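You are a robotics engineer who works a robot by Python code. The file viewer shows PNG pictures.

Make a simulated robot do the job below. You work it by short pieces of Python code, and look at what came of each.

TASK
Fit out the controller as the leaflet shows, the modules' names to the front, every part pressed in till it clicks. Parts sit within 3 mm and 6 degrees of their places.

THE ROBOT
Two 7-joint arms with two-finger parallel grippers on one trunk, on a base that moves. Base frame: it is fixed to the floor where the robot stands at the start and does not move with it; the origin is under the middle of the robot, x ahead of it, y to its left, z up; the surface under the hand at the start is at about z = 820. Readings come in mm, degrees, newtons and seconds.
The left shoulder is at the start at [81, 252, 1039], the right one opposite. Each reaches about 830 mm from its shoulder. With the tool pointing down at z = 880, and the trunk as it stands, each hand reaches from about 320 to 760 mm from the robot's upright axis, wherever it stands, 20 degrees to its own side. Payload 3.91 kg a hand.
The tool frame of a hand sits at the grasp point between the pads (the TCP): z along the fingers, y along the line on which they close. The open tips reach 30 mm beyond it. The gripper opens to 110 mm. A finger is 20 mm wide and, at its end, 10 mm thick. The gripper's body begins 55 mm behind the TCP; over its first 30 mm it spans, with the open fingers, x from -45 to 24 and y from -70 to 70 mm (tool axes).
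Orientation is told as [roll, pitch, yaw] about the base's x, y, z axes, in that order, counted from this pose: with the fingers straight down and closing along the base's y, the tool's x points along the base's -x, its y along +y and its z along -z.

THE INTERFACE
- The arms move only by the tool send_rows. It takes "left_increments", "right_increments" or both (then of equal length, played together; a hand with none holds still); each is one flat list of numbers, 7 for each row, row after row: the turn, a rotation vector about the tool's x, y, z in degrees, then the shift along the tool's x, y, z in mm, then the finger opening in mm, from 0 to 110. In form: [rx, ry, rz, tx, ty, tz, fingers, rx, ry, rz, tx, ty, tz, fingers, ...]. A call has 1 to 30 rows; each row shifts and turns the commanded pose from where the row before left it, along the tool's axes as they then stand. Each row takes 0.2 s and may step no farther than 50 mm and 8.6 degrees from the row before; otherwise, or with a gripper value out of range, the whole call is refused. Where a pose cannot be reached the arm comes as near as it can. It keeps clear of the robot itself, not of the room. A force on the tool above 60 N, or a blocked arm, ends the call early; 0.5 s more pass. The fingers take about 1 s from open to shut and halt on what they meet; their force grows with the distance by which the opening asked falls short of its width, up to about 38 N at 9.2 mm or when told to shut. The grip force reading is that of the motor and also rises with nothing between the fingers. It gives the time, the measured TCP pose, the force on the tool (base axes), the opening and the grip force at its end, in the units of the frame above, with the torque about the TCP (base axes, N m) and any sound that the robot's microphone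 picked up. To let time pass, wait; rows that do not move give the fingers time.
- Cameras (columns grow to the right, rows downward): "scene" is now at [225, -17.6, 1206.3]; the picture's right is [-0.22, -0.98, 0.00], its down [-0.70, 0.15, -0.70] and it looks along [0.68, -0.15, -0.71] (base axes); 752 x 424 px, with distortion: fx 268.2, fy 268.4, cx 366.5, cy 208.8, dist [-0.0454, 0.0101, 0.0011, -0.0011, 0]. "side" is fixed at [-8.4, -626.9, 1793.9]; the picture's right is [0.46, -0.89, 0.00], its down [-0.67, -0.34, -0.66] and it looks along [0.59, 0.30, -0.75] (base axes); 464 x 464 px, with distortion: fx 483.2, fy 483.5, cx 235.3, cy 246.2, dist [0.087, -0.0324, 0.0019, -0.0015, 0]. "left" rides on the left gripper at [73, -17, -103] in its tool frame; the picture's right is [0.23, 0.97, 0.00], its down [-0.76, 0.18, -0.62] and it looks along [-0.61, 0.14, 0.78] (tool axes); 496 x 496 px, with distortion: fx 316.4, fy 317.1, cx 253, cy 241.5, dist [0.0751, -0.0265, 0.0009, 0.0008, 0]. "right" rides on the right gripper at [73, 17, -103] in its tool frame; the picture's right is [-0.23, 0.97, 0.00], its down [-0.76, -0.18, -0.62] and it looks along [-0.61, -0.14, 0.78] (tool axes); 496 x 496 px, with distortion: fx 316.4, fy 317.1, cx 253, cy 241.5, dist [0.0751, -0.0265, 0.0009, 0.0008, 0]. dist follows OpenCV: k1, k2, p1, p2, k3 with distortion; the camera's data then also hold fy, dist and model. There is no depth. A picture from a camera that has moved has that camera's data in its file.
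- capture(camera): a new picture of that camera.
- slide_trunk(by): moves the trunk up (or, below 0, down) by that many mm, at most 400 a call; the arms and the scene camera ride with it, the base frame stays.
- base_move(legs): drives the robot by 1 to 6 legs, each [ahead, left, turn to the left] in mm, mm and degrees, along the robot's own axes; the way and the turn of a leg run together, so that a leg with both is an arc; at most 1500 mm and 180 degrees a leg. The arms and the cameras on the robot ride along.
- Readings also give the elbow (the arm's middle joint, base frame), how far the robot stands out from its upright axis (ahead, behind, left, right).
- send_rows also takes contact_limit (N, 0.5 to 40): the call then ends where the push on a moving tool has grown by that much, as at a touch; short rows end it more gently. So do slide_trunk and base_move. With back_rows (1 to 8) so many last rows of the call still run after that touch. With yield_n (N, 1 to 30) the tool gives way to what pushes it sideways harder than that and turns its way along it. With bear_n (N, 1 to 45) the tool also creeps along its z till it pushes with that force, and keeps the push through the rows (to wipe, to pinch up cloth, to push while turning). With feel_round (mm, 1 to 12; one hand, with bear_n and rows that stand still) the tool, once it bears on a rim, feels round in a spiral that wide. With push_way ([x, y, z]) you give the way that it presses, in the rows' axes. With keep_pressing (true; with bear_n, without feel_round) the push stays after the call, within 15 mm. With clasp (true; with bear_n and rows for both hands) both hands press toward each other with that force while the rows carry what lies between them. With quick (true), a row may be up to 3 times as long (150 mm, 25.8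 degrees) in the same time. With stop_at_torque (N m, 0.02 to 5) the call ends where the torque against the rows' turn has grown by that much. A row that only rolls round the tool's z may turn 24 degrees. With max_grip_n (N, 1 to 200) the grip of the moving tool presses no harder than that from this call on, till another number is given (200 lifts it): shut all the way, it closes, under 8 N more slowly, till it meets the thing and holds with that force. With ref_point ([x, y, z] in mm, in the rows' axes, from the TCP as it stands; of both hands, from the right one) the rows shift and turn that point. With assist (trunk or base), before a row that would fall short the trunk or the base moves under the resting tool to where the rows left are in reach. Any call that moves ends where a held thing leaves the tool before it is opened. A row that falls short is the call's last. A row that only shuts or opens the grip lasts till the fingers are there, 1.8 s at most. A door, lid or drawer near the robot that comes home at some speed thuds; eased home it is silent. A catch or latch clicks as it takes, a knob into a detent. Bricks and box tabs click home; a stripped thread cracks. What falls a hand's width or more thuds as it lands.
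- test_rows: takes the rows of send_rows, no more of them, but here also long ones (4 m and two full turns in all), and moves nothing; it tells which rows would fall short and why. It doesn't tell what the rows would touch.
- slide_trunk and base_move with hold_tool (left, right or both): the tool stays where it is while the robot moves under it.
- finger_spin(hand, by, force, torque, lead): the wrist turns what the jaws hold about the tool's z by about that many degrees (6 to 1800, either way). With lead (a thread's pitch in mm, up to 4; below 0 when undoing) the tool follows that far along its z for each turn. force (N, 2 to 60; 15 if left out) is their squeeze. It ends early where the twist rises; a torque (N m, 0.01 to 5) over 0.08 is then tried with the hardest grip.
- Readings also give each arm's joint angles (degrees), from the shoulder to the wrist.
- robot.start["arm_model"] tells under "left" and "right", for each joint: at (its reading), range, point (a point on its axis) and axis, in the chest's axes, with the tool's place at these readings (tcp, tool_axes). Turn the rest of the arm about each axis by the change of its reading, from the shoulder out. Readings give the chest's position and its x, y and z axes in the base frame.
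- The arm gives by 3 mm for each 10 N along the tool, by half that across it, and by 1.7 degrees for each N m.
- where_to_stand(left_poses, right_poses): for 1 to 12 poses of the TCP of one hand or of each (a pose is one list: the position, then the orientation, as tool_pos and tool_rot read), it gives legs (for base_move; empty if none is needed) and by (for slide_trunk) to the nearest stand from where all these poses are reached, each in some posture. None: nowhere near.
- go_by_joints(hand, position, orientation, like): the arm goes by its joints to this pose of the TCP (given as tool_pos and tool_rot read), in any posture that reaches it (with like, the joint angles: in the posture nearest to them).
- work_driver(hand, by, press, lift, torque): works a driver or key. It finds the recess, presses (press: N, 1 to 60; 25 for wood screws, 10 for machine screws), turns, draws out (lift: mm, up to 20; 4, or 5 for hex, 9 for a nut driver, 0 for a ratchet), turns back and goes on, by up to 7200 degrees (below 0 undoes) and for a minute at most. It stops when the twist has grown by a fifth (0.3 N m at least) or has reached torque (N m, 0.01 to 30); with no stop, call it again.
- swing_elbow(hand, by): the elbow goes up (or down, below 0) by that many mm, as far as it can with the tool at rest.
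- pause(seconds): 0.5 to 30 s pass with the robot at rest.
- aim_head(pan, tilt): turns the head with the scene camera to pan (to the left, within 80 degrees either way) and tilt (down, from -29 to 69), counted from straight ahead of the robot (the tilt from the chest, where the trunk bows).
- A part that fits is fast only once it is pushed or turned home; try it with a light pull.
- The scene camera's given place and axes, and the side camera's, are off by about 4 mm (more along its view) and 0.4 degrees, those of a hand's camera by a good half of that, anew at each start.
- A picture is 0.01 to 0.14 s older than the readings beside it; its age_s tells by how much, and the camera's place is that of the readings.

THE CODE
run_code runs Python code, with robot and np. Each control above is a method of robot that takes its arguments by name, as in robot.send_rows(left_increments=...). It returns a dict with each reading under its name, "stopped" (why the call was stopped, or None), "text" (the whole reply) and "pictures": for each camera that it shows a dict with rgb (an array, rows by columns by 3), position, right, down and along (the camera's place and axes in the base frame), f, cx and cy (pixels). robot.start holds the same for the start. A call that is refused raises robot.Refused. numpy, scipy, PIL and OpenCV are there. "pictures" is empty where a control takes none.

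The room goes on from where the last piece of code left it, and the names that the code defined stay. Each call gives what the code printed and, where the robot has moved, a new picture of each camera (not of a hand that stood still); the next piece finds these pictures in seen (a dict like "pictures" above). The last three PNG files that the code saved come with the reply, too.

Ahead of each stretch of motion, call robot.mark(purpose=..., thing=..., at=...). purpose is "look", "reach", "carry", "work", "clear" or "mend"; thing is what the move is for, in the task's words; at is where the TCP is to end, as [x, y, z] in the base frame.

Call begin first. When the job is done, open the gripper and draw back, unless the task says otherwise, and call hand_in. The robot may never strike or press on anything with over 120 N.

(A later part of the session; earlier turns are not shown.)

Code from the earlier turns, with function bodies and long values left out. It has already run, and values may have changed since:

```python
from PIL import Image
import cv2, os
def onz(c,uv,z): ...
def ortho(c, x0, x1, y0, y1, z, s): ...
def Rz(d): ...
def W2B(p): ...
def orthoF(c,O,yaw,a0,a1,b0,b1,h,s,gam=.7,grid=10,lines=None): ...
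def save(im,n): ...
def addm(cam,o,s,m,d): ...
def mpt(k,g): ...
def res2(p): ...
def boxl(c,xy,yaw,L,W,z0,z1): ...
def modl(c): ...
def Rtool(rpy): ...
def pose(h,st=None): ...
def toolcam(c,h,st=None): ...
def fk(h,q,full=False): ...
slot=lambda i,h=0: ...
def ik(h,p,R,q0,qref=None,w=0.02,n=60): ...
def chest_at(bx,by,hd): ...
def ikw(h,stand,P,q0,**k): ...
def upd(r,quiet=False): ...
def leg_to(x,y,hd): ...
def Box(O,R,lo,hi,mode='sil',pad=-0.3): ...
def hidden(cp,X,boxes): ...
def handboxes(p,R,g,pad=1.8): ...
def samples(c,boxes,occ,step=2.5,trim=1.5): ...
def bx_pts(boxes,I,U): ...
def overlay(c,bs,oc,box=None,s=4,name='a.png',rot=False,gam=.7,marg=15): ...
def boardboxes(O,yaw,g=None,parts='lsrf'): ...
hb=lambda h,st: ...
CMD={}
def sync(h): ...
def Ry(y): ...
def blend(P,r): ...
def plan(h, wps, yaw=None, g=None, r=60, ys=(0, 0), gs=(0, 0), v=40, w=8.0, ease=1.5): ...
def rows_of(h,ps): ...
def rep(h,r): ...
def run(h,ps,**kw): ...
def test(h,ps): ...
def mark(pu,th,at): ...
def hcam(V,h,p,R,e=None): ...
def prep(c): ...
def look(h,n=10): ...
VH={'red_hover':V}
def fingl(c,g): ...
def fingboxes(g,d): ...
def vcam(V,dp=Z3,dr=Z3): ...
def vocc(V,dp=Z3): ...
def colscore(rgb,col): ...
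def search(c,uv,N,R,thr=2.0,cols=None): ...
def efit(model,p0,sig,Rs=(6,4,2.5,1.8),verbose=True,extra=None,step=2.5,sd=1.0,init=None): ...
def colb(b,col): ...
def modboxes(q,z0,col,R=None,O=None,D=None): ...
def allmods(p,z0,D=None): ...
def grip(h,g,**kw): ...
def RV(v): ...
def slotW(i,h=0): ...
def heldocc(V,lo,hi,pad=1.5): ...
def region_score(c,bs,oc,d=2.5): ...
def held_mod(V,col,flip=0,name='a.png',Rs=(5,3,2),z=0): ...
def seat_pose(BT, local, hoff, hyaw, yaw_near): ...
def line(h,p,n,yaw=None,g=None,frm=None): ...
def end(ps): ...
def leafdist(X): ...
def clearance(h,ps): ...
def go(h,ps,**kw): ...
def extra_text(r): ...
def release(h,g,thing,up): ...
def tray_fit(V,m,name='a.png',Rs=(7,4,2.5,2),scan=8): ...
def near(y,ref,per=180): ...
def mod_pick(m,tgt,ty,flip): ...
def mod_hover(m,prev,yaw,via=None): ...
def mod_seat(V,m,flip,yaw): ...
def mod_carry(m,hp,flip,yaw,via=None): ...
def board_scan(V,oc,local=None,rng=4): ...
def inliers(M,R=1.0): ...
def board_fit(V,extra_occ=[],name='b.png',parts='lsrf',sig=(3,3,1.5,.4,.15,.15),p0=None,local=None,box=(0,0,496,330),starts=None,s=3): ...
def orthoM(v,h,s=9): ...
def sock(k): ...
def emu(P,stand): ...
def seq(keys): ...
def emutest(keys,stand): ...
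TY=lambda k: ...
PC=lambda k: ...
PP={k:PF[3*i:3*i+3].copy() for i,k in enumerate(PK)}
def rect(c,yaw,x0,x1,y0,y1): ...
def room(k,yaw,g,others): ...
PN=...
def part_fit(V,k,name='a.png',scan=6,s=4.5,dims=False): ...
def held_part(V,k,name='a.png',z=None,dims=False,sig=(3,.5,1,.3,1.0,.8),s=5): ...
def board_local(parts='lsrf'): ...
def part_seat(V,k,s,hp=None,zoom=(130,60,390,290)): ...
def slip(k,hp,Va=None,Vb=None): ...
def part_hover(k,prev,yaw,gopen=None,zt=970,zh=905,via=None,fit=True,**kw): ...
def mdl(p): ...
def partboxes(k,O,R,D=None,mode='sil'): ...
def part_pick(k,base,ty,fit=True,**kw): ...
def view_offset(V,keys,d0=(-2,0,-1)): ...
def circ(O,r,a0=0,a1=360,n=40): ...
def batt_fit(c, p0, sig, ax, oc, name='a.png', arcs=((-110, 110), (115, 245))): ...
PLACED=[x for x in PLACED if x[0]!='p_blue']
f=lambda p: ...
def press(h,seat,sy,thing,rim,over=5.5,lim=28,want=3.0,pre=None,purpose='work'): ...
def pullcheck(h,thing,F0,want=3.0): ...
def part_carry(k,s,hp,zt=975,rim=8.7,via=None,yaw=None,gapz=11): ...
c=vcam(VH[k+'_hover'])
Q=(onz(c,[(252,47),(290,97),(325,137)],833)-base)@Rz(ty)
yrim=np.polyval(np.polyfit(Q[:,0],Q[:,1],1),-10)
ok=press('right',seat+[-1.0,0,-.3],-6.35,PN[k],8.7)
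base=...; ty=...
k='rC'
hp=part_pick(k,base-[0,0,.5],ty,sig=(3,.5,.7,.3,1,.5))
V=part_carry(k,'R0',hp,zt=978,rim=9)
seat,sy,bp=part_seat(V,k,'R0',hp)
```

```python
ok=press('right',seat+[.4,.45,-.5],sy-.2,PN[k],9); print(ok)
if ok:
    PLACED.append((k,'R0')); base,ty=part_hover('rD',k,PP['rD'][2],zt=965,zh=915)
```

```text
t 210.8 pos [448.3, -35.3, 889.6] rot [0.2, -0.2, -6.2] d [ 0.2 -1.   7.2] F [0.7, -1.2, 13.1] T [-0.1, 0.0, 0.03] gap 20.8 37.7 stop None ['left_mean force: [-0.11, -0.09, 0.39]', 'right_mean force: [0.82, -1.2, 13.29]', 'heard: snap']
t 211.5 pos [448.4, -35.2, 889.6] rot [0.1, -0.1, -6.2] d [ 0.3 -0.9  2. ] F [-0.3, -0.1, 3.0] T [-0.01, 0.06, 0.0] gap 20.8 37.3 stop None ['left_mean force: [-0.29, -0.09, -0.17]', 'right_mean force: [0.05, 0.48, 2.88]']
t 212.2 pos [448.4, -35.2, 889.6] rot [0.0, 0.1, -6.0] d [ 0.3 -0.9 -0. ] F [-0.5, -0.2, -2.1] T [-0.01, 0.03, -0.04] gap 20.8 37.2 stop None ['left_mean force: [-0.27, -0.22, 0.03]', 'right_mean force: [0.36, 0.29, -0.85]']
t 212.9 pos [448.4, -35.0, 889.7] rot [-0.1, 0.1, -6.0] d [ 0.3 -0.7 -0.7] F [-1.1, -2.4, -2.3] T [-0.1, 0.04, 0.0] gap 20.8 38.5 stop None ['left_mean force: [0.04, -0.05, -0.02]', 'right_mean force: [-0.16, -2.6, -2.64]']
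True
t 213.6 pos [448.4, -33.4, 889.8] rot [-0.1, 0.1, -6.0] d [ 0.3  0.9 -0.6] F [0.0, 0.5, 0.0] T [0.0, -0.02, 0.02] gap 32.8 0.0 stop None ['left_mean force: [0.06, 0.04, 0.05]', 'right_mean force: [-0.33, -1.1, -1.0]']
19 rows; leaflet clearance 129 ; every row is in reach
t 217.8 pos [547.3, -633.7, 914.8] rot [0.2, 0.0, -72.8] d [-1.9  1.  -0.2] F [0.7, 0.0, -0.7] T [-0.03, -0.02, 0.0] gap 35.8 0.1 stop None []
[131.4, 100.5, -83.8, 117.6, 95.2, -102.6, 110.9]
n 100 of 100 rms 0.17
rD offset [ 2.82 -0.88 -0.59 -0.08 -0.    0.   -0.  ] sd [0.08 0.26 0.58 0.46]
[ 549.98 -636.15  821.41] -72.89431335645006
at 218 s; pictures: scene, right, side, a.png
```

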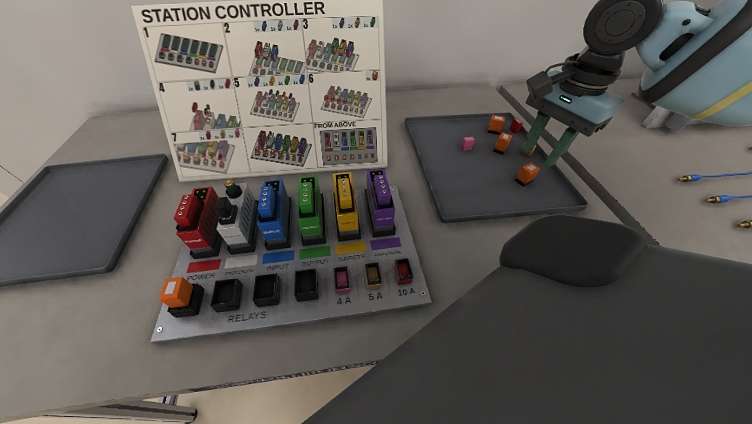

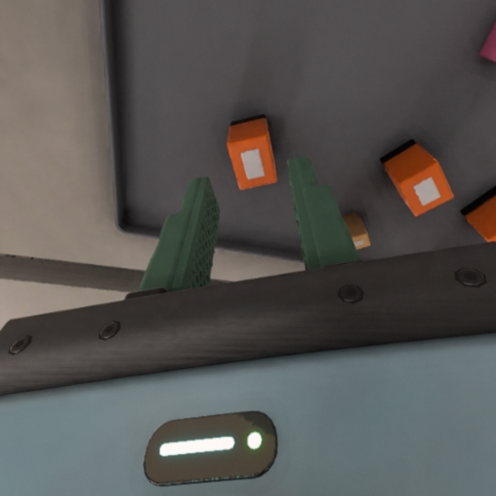

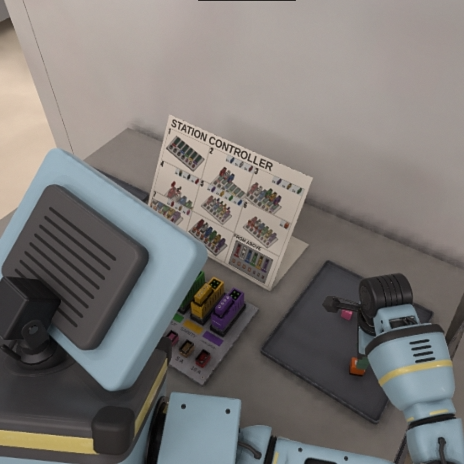

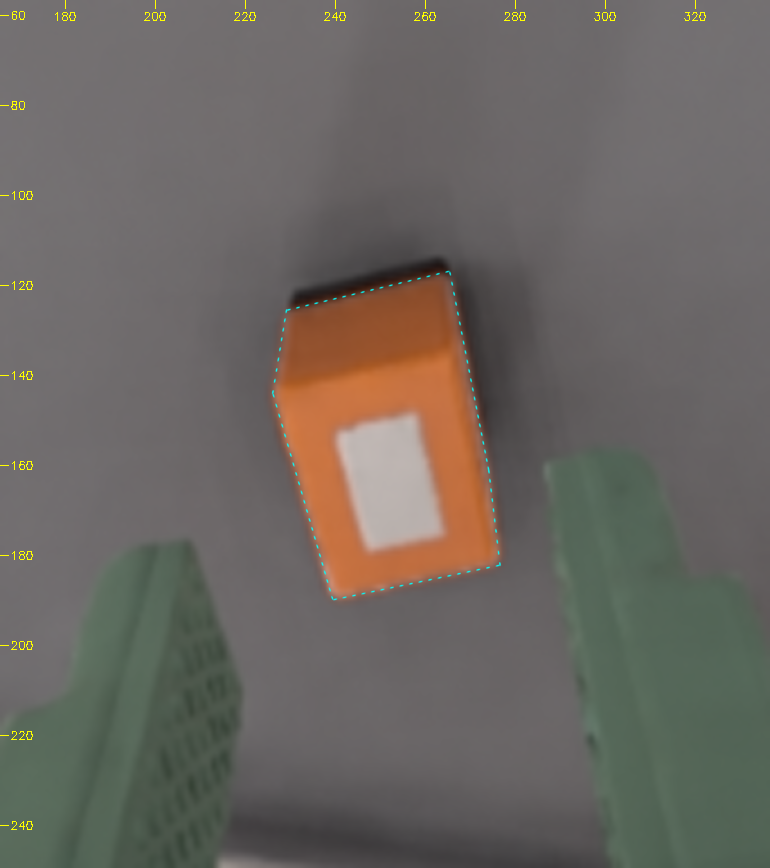

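```python
def pullcheck(h,thing,F0,want=3.2):
    mark('work',thing+': light pull',CMD[h]['p'])
    ps=line(h,CMD[h]['p']+[0,0,F0/2.2+.5],2); r=run(h,ps+ps[-1:]*2); F=r[h+'_mean force'][2]
    for i in range(3):
        if 'pop' in r['text']: return False
        if F<-1.9: return True
        ps=line(h,CMD[h]['p']+[0,0,min(2.0,(F+3.3)/2.7)],1); r=run(h,ps*3); F=r[h+'_mean force'][2]
    return 'pop' not in r['text'] and F<-1.9
def settle(seat,bp,nom=(1.0,-.7,2.0),w=.5):
    # part of the arm's error at the end of a carry fades on the way down
    return seat+(np.array(nom)-bp[:3])*w
OFFB=np.array([.9,-.7,2.0])
k='rD'; hp=part_pick(k,base,ty,sig=(3,.5,.7,.3,1,.5))
V=part_carry(k,'R1',hp,zt=975,rim=9); s=slip(k,hp)
seat,sy,bp=part_seat(V,k,'R1',hp)
```

```text
t 219.4 pos [549.9, -635.9, 868.2] rot [0.2, 0.0, -72.8] d [-0.1  0.2 -0.2] F [-0.6, -0.6, 0.1] T [-0.02, 0.03, 0.0] gap 20.7 37.3 stop None []
n 66 of 66 rms 0.20
held bottom centre, rot [  0.33  -0.03 -46.77   0.09  -0.03  -0.06   0.     0.     0.  ] sd [0.3  0.16 0.45 0.27 0.7  0.42]
20 rows; leaflet clearance 139 ; every row is in reach
t 223.9 pos [442.5, -86.7, 905.2] rot [-0.2, 0.0, -6.2] d [-0.2  1.1 -2.1] F [0.5, 0.3, 0.1] T [0.04, -0.03, -0.01] gap 20.7 38.4 stop None []
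[130.3, 9.8, -87.7, 100.2, 97.3, -92.4, 117.3]
slip px (np.float64(0.5), np.float64(-0.5)) corr 0.64
[(583, [0.7, -1.3, 4.0]), (583, [0.7, -1.3, 4.0]), (583, [0.7, -1.3, 4.0]), (583, [0.7, -1.3, 4.0]), (583, [0.7, -1.3, 4.0])]
n 686 of 709 rms 0.29
board offset [ 0.71 -1.29  4.06 -0.18  0.15  0.24] sd [0.07 0.05 0.12 0.03 0.05 0.08]
seat [442.55 -88.38 889.33] -6.420191680006392 from [442.69 -87.78 907.27]
at 224 s; pictures: scene, right, side, a.png, b.png
```

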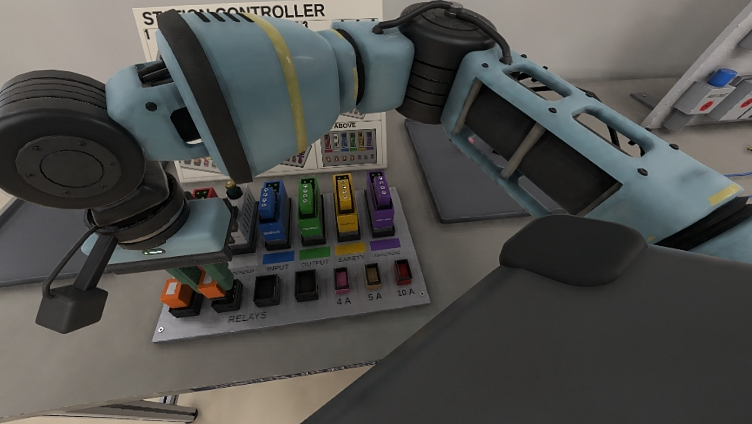

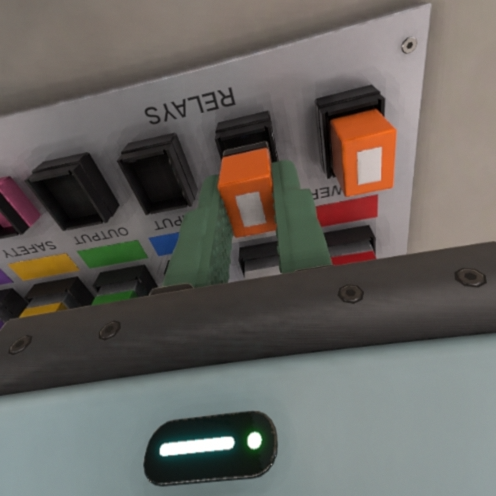

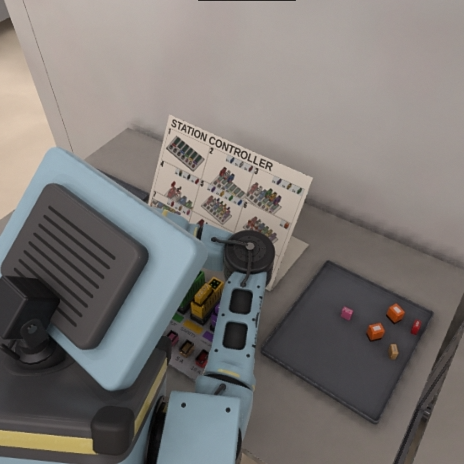

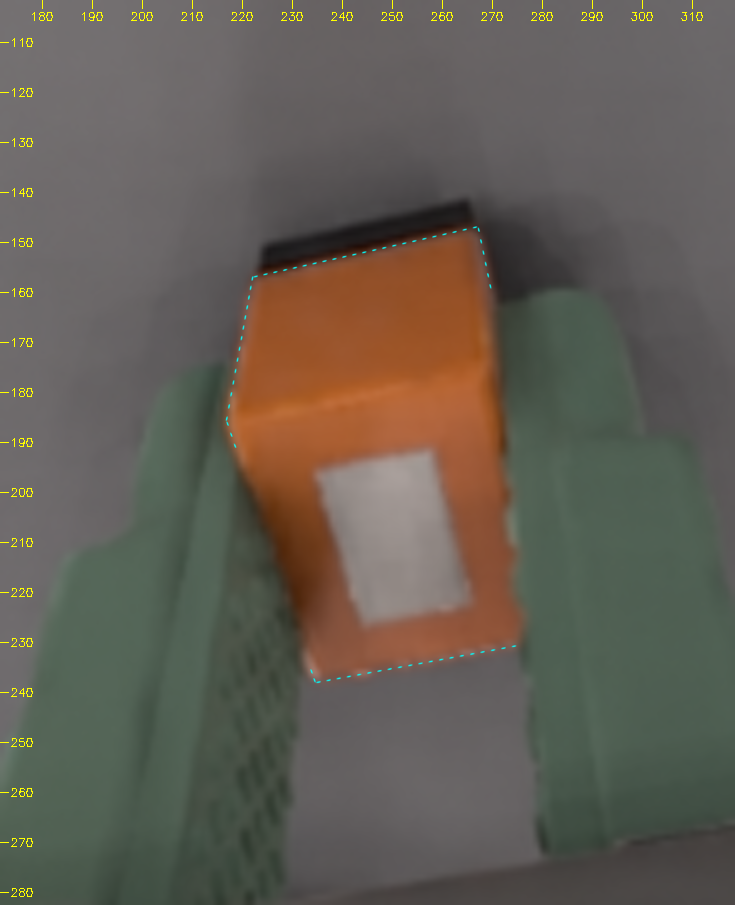

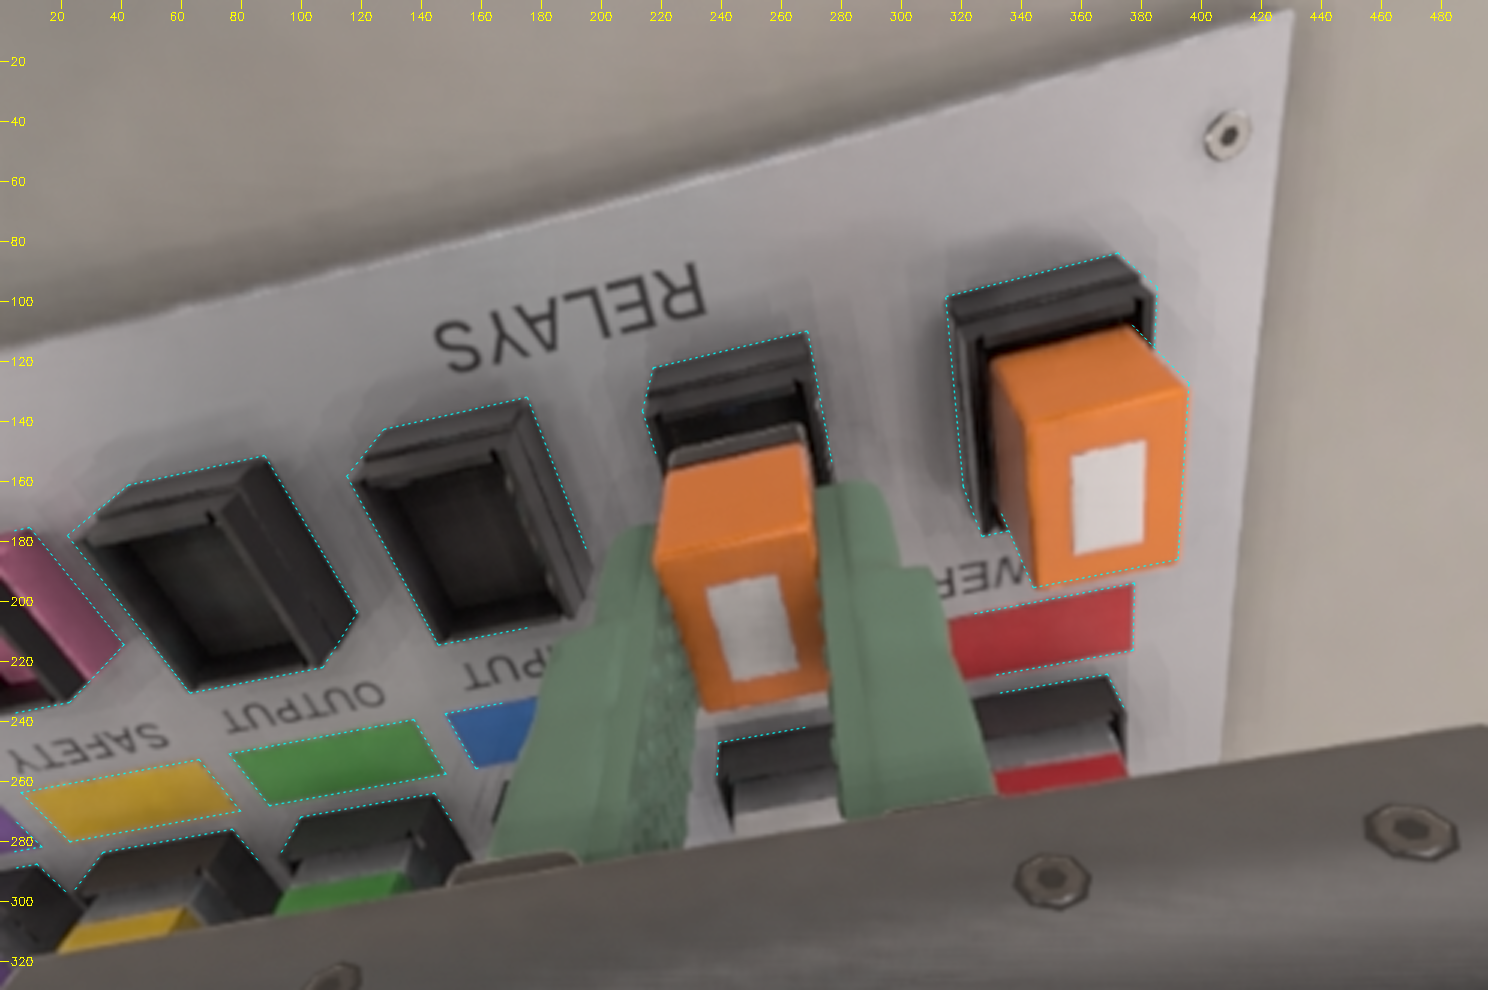

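```python
ok=press('right',settle(seat,bp),sy,PN[k],9)
print(ok)
if ok:
    PLACED.append((k,'R1')); base,ty=part_hover('rB',k,PP['rB'][2],zt=965,zh=915)
    print(base,ty)
```

```text
t 225.8 pos [443.5, -88.0, 888.8] rot [0.1, -0.1, -6.4] d [0.8 0.1 6. ] F [1.8, -2.7, 12.9] T [-0.08, 0.01, 0.01] gap 20.7 38.6 stop None ['left_mean force: [0.03, -0.33, 0.29]', 'right_mean force: [0.56, -1.73, 13.2]', 'heard: snap']
t 226.7 pos [443.5, -88.0, 888.8] rot [0.0, 0.0, -6.3] d [ 0.8  0.1 -0.5] F [-0.8, 0.0, 0.1] T [0.02, -0.07, 0.03] gap 20.7 38.2 stop None ['left_mean force: [0.09, 0.22, 0.32]', 'right_mean force: [-0.08, -0.27, 0.37]']
t 227.4 pos [443.4, -88.0, 888.8] rot [-0.1, -0.1, -6.3] d [ 0.7  0.1 -1.9] F [3.0, -0.2, -5.4] T [-0.02, -0.09, -0.02] gap 20.7 38.2 stop None ['left_mean force: [-0.14, -0.01, -0.16]', 'right_mean force: [1.8, -0.01, -5.04]']
True
t 228.8 pos [443.5, -87.9, 889.0] rot [0.0, -0.1, -6.3] d [ 0.8  0.2 -1.7] F [0.4, 0.4, -0.5] T [-0.01, 0.03, 0.0] gap 32.9 0.1 stop None ['left_mean force: [0.15, -0.03, 0.18]', 'right_mean force: [0.42, -0.42, -0.29]']
19 rows; leaflet clearance 83 ; every row is in reach
t 233.2 pos [650.3, -644.8, 915.2] rot [0.1, 0.0, -49.1] d [0.7 0.2 0.2] F [0.2, -0.3, 0.4] T [0.06, 0.01, 0.04] gap 36.3 0.0 stop None []
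[123.4, 86.3, -78.5, 94.5, 91.0, -101.0, 78.0]
n 101 of 101 rms 0.18
rB offset [ 3.26 -0.34  0.01  0.57 -0.    0.   -0.  ] sd [0.13 0.24 0.57 0.46]
[ 650.84 -645.94  822.01] -48.50128263530656
[ 650.84 -645.94  822.01] -48.50128263530656
at 233 s; pictures: scene, right, side, a.png
```

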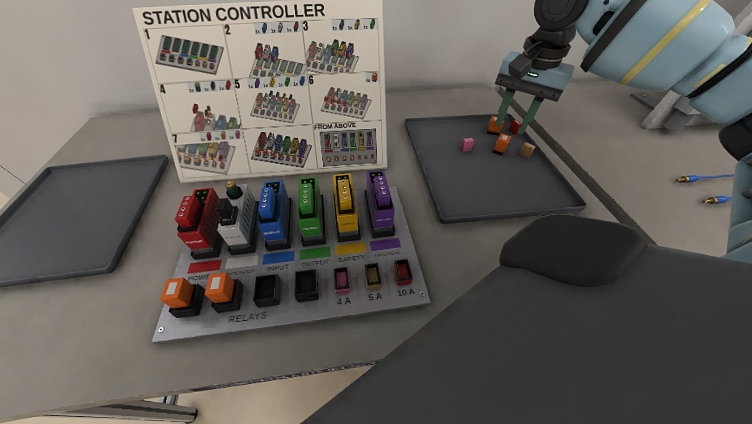

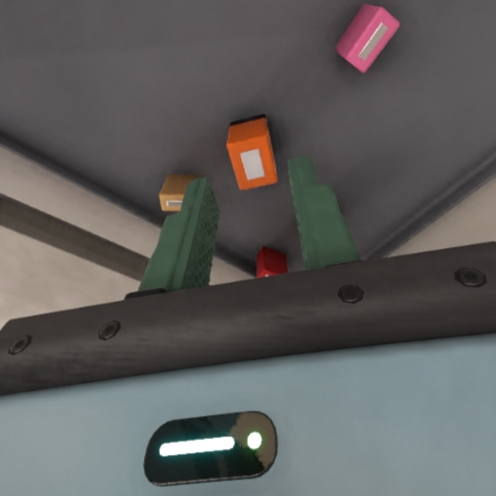

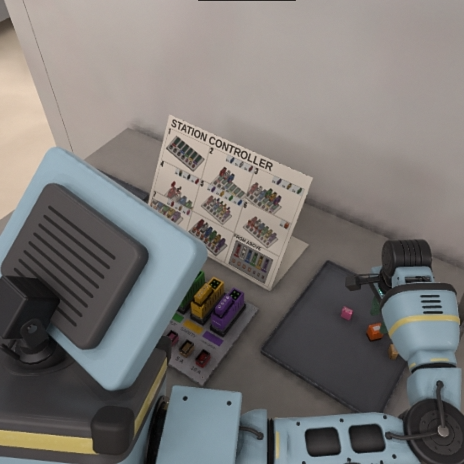

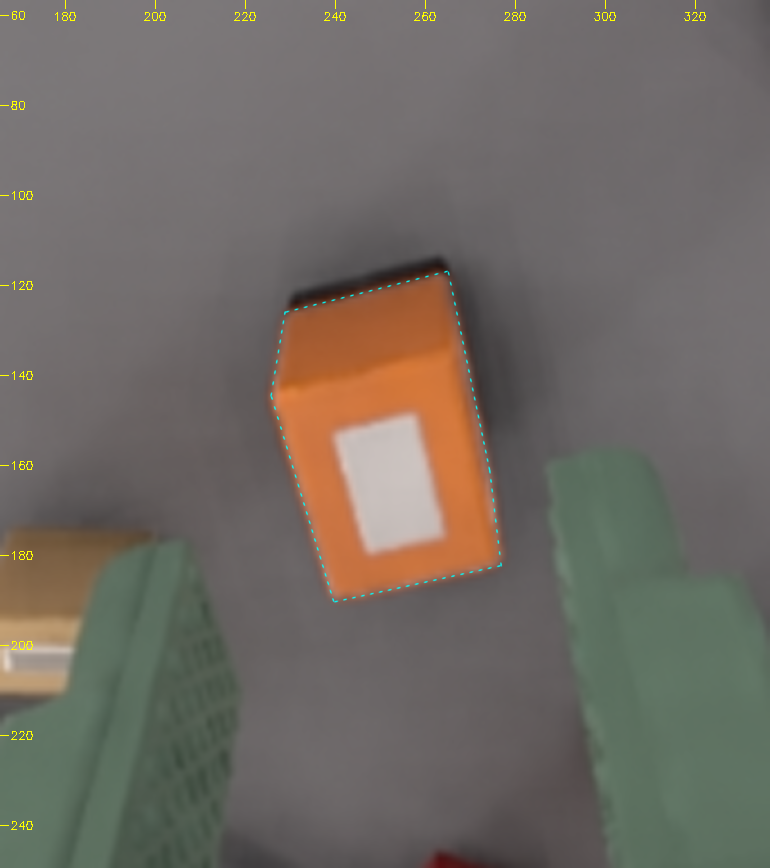

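```python
k='rB'
hp=part_pick(k,base,ty,sig=(3,.5,.7,.3,1,.5))
print(hp)
V=part_carry(k,'R2',hp,zt=975,rim=9,via=None); slip(k,hp)
seat,sy,bp=part_seat(V,k,'R2',hp)
print(seat,sy,bp)
```

```text
t 235.1 pos [649.8, -646.4, 870.2] rot [0.3, 0.0, -48.6] d [-1.  -0.5  1.2] F [-0.2, 0.4, 0.4] T [-0.01, -0.03, -0.05] gap 20.8 38.2 stop None []
n 67 of 67 rms 0.26
held bottom centre, rot [ -0.     0.11 -47.43   0.09  -0.36  -0.26  -0.     0.    -0.  ] sd [0.3  0.16 0.45 0.27 0.69 0.42]
[ -0.     0.11 -47.43   0.09  -0.36  -0.26  -0.     0.    -0.  ]
20 rows; leaflet clearance 96 ; every row is in reach
t 239.6 pos [436.4, -140.0, 906.9] rot [0.1, 0.0, -6.3] d [-0.7  1.5 -1. ] F [-0.1, -0.4, 0.2] T [0.03, 0.0, -0.03] gap 20.8 37.7 stop None []
[128.1, 18.3, -84.7, 112.1, 96.4, -94.5, 121.1]
slip px (np.float64(0.0), np.float64(0.0)) corr 0.80
[(711, [2.0, -2.2, 2.9]), (710, [2.0, -2.2, 2.9]), (710, [2.0, -2.2, 2.9]), (710, [2.0, -2.2, 2.9]), (710, [2.0, -2.2, 2.9])]
n 836 of 891 rms 0.29
board offset [ 1.98 -2.24  2.83 -0.06 -0.19  0.22] sd [0.05 0.05 0.1  0.03 0.04 0.07]
seat [ 438.21 -143.1   888.76] -6.100705455949269 from [ 437.09 -141.49  907.93]
[ 438.21 -143.1   888.76] -6.100705455949269 [ 1.98 -2.24  2.83 -0.06 -0.19  0.22]
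at 240 s; pictures: scene, right, side, a.png, b.png
```

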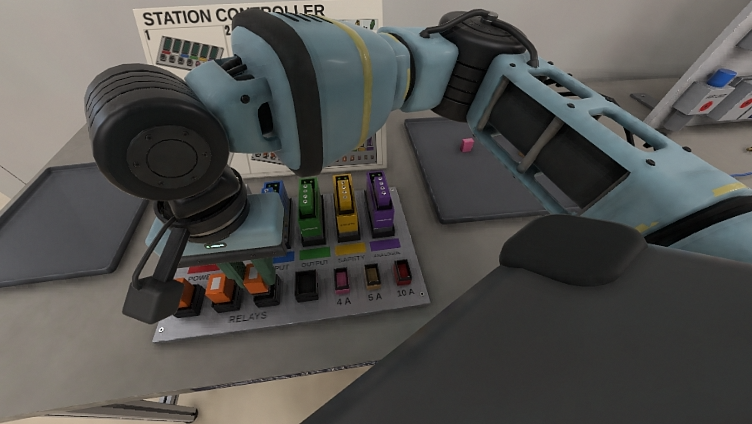

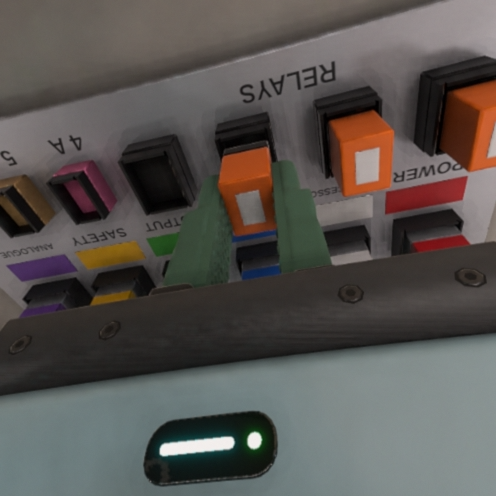

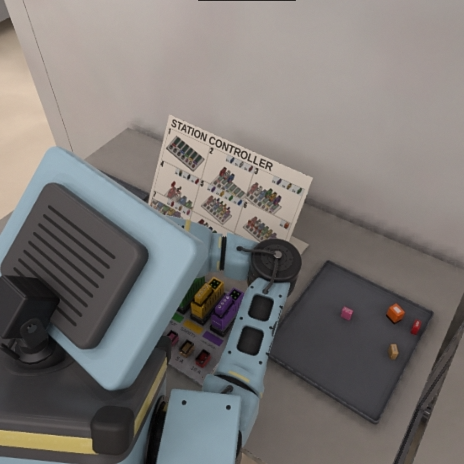

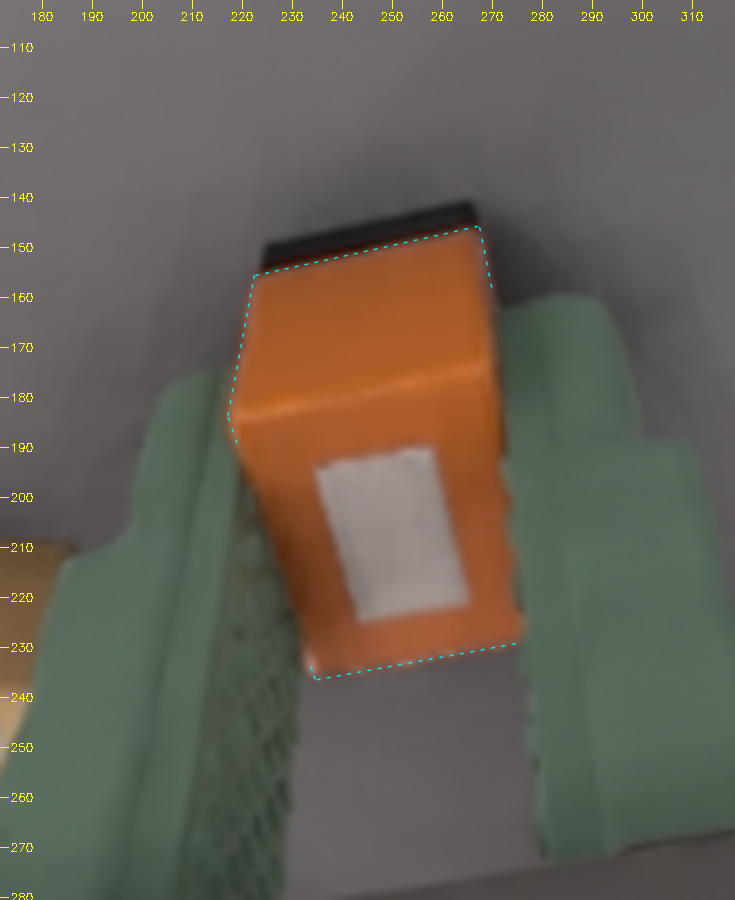

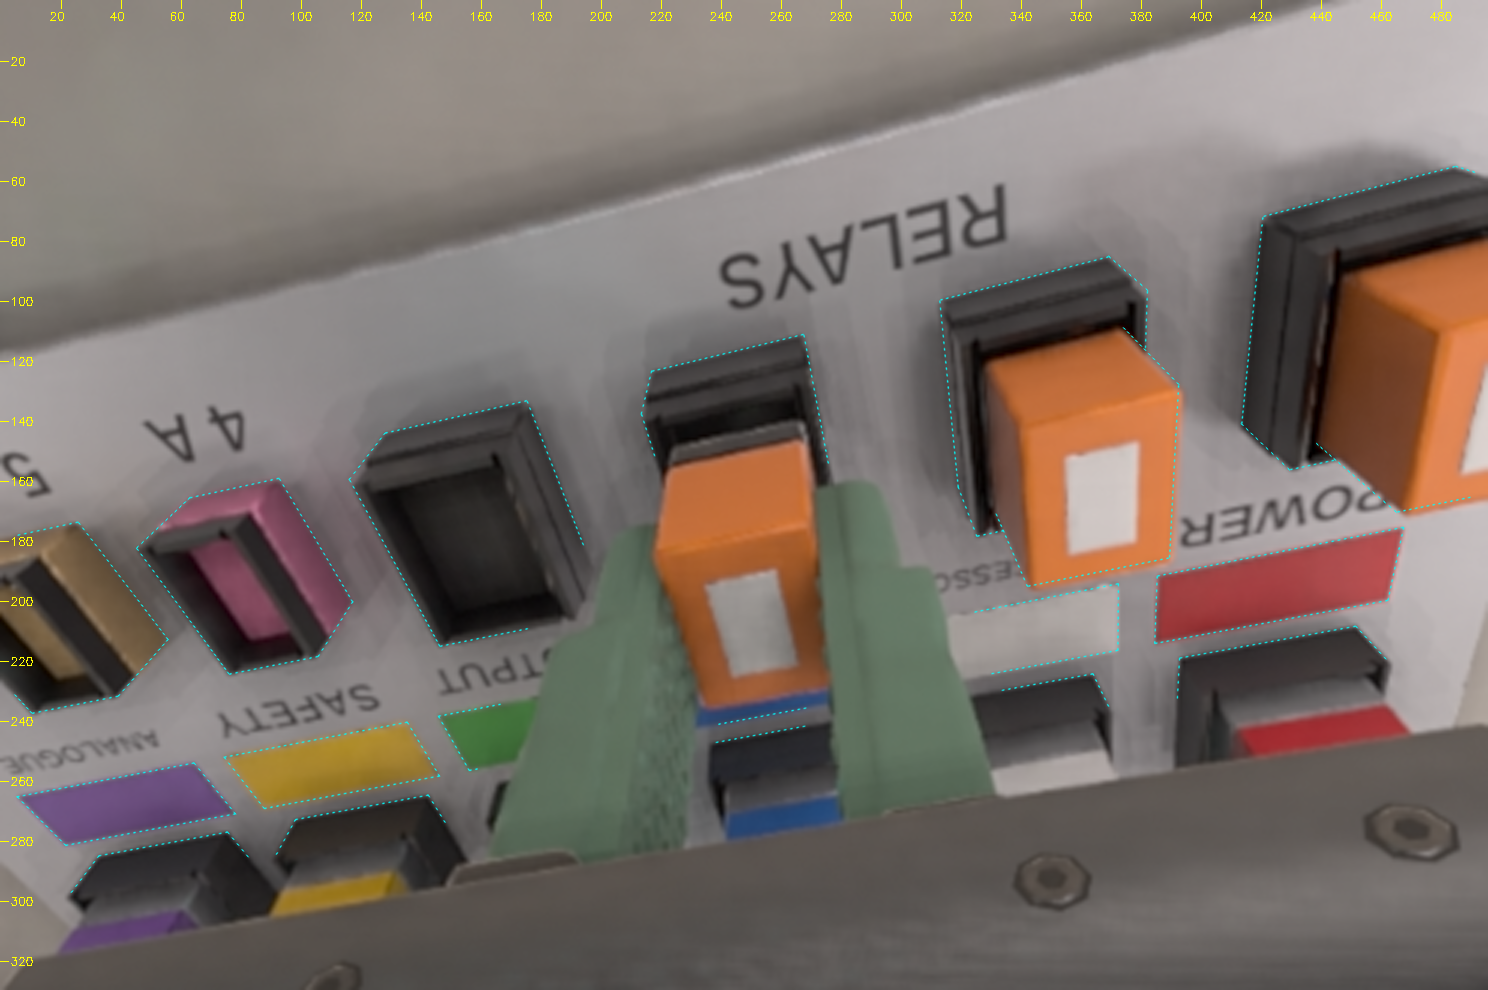

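```python
ok=press('right',settle(seat,bp),sy,PN[k],9)
print(ok)
if ok:
    PLACED.append((k,'R2')); base,ty=part_hover('rA',k,PP['rA'][2],zt=965,zh=915)
    print(base,ty)
```

```text
t 241.5 pos [437.1, -142.0, 889.4] rot [0.1, -0.1, -6.3] d [-0.6  0.3  6.6] F [-1.8, -0.8, 12.9] T [-0.05, 0.08, -0.02] gap 20.8 37.7 stop None ['left_mean force: [-0.22, -0.03, -0.03]', 'right_mean force: [-1.79, -0.62, 12.79]', 'heard: snap']
t 242.4 pos [437.1, -141.9, 889.4] rot [0.0, 0.0, -6.3] d [-0.6  0.4  0.2] F [0.4, 0.1, -0.3] T [-0.04, 0.04, 0.0] gap 20.8 37.8 stop None ['left_mean force: [0.13, -0.05, 0.02]', 'right_mean force: [0.01, 0.21, 0.34]']
t 243.1 pos [437.2, -141.9, 889.5] rot [0.0, 0.1, -6.3] d [-0.5  0.4 -1. ] F [-2.8, 0.8, -3.1] T [0.0, 0.03, 0.04] gap 20.8 38.0 stop None ['left_mean force: [-0.27, -0.32, 0.07]', 'right_mean force: [-2.5, 0.7, -2.61]']
True
t 243.7 pos [438.9, -142.2, 890.2] rot [0.0, 0.1, -6.3] d [ 1.2  0.1 -0.3] F [0.4, -0.2, -0.2] T [0.0, -0.01, 0.0] gap 32.9 0.0 stop None ['left_mean force: [0.03, 0.12, -0.26]', 'right_mean force: [-0.92, -0.21, -0.71]']
19 rows; leaflet clearance 55 ; every row is in reach
t 248.0 pos [720.5, -674.3, 914.5] rot [0.0, 0.1, 55.2] d [ 1.7 -2.  -0.5] F [-0.5, -0.3, -0.1] T [0.02, -0.04, -0.01] gap 36.2 0.0 stop None []
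[119.8, 75.2, -73.3, 71.5, 84.8, -102.2, -39.1]
n 101 of 101 rms 0.18
rA offset [ 1.7   3.   -0.16  1.43 -0.    0.   -0.  ] sd [0.2  0.18 0.57 0.46]
[ 718.51 -669.9   821.84] 56.68631528466212
[ 718.51 -669.9   821.84] 56.68631528466212
at 248 s; pictures: scene, right, side, a.png
```

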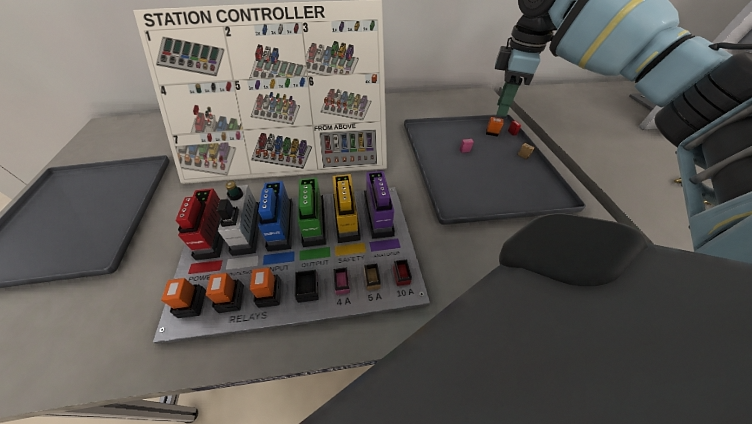

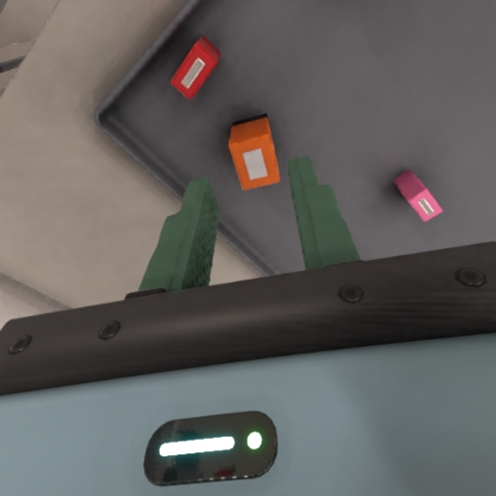

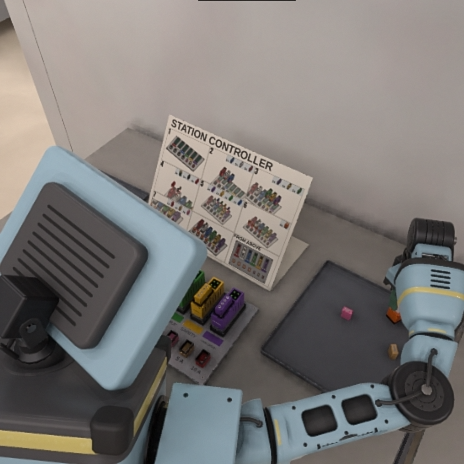

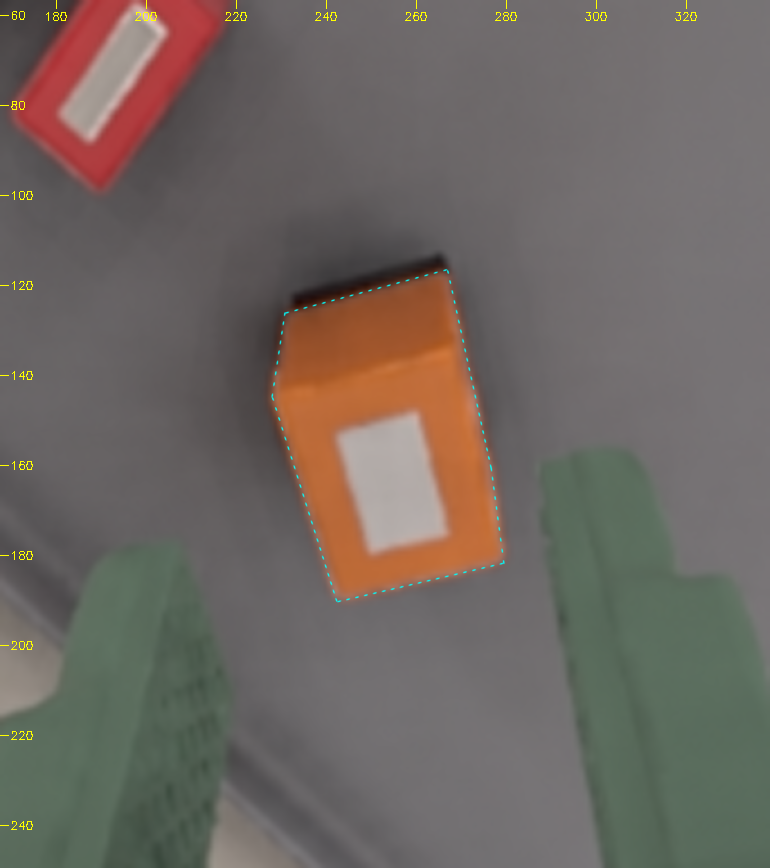

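```python
V=VH['rA_hover']
c=vcam(V)
x0,x1,y0,y1,s=660,790,-780,-620,6
def top(c,z,rects,name):
    im=ortho(c,x0,x1,y0,y1,z,s).copy()
    im=(255*(im/255.)**0.7).astype(np.uint8)
    for R_,col in rects:
        for q in R_: cv2.circle(im,(int((y1-q[1])*s),int((x1-q[0])*s)),1,col,-1)
    for x in range(x0,x1,10): cv2.putText(im,str(x),(2,int((x1-x)*s)+4),0,.4,(255,255,0),1)
    for y in range(y0,y1,10): cv2.putText(im,str(y),(int((y1-y)*s)-14,12),0,.4,(255,255,0),1)
    Image.fromarray(im).save(name)
fr_b,fr_y=part_fit(V,'f_red',name='b.png'); print(fr_b,fr_y)
fp_b,fp_y=part_fit(V,'f_pink',name=None); print(fp_b,fp_y)
def fp(b,y,g): return np.r_[rect(b,y,-10,10,g/2,g/2+10),rect(b,y,-10,10,-g/2-10,-g/2)]
top(c,833,[(fp(base,ty,36.8),(0,255,0)),(fp(fr_b,fr_y,26.7),(0,255,255))],'a.png')
```

```text
n 80 of 80 rms 0.25
f_red offset [ 1.26  3.53  0.85  2.64 -0.    0.    0.  ] sd [0.21 0.07 0.73 0.56]
[ 707.25 -720.08  822.85] -0.07566932823418959
n 72 of 72 rms 0.31
f_pink offset [ 1.05  3.61 -0.08 -0.64 -0.    0.   -0.  ] sd [0.11 0.74 0.82 0.7 ]
[ 671.61 -569.92  821.92] 86.36065185196118
at 248 s; pictures: b.png, a.png
```

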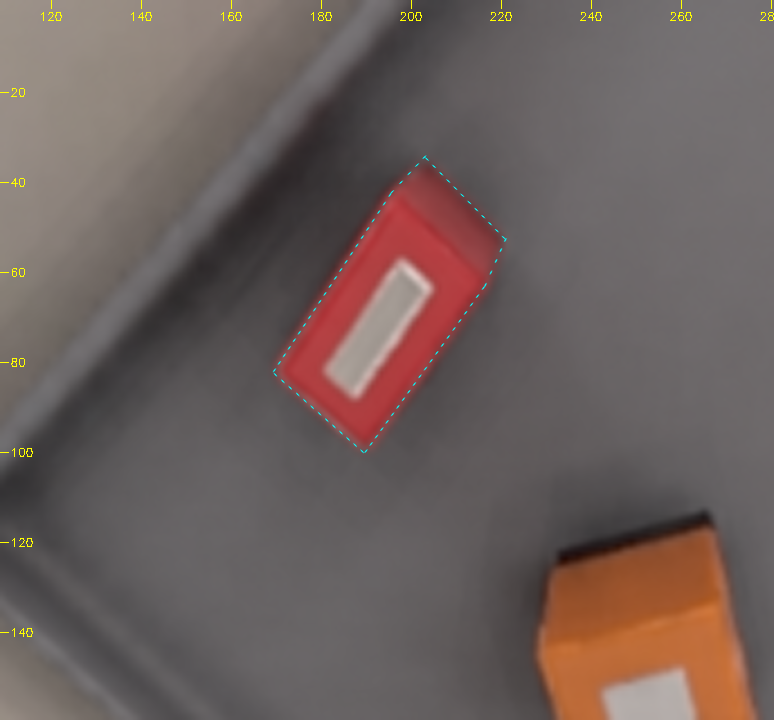

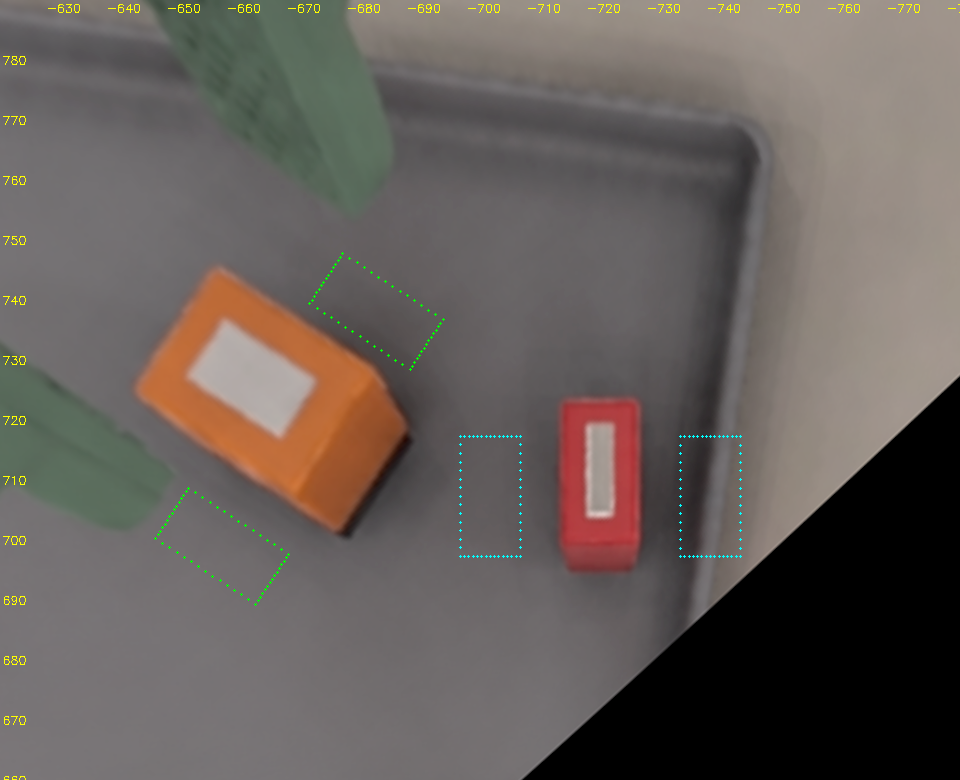

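```python
k='rA'
hp=part_pick(k,base,ty,sig=(3,.5,.7,.3,1,.5))
print(hp)
V=part_carry(k,'R3',hp,zt=975,rim=9,via=None); slip(k,hp)
seat,sy,bp=part_seat(V,k,'R3',hp)
print(seat,sy,bp)
```

```text
t 249.6 pos [719.2, -669.6, 867.7] rot [0.0, 0.0, 56.4] d [ 0.7  0.3 -1.1] F [0.1, -0.1, 0.0] T [0.0, 0.0, -0.02] gap 20.4 37.6 stop None []
n 67 of 67 rms 0.21
held bottom centre, rot [ -0.62  -0.16 -47.05   0.04  -0.01  -0.03  -0.     0.    -0.  ] sd [0.29 0.15 0.45 0.27 0.69 0.43]
[ -0.62  -0.16 -47.05   0.04  -0.01  -0.03  -0.     0.    -0.  ]
20 rows; leaflet clearance 72 ; every row is in reach
t 254.0 pos [432.3, -195.8, 906.1] rot [-0.1, 0.2, -6.2] d [ 0.5 -0.6 -1.4] F [-0.8, -0.3, 0.4] T [0.0, -0.03, 0.02] gap 20.4 37.9 stop None []
[129.0, 27.3, -84.9, 122.1, 98.2, -93.7, 122.0]
slip px (np.float64(0.0), np.float64(0.0)) corr 0.75
[(615, [1.0, -1.2, 3.2]), (615, [1.0, -1.2, 3.2]), (615, [1.0, -1.2, 3.2]), (615, [1.0, -1.2, 3.2]), (615, [1.0, -1.2, 3.2])]
n 766 of 820 rms 0.30
board offset [ 0.98 -1.16  3.19 -0.16 -0.08  0.01] sd [0.05 0.05 0.09 0.03 0.05 0.08]
seat [ 431.88 -195.52  888.73] -6.436993532981479 from [ 431.78 -195.24  907.55]
[ 431.88 -195.52  888.73] -6.436993532981479 [ 0.98 -1.16  3.19 -0.16 -0.08  0.01]
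at 254 s; pictures: scene, right, side, a.png, b.png
```

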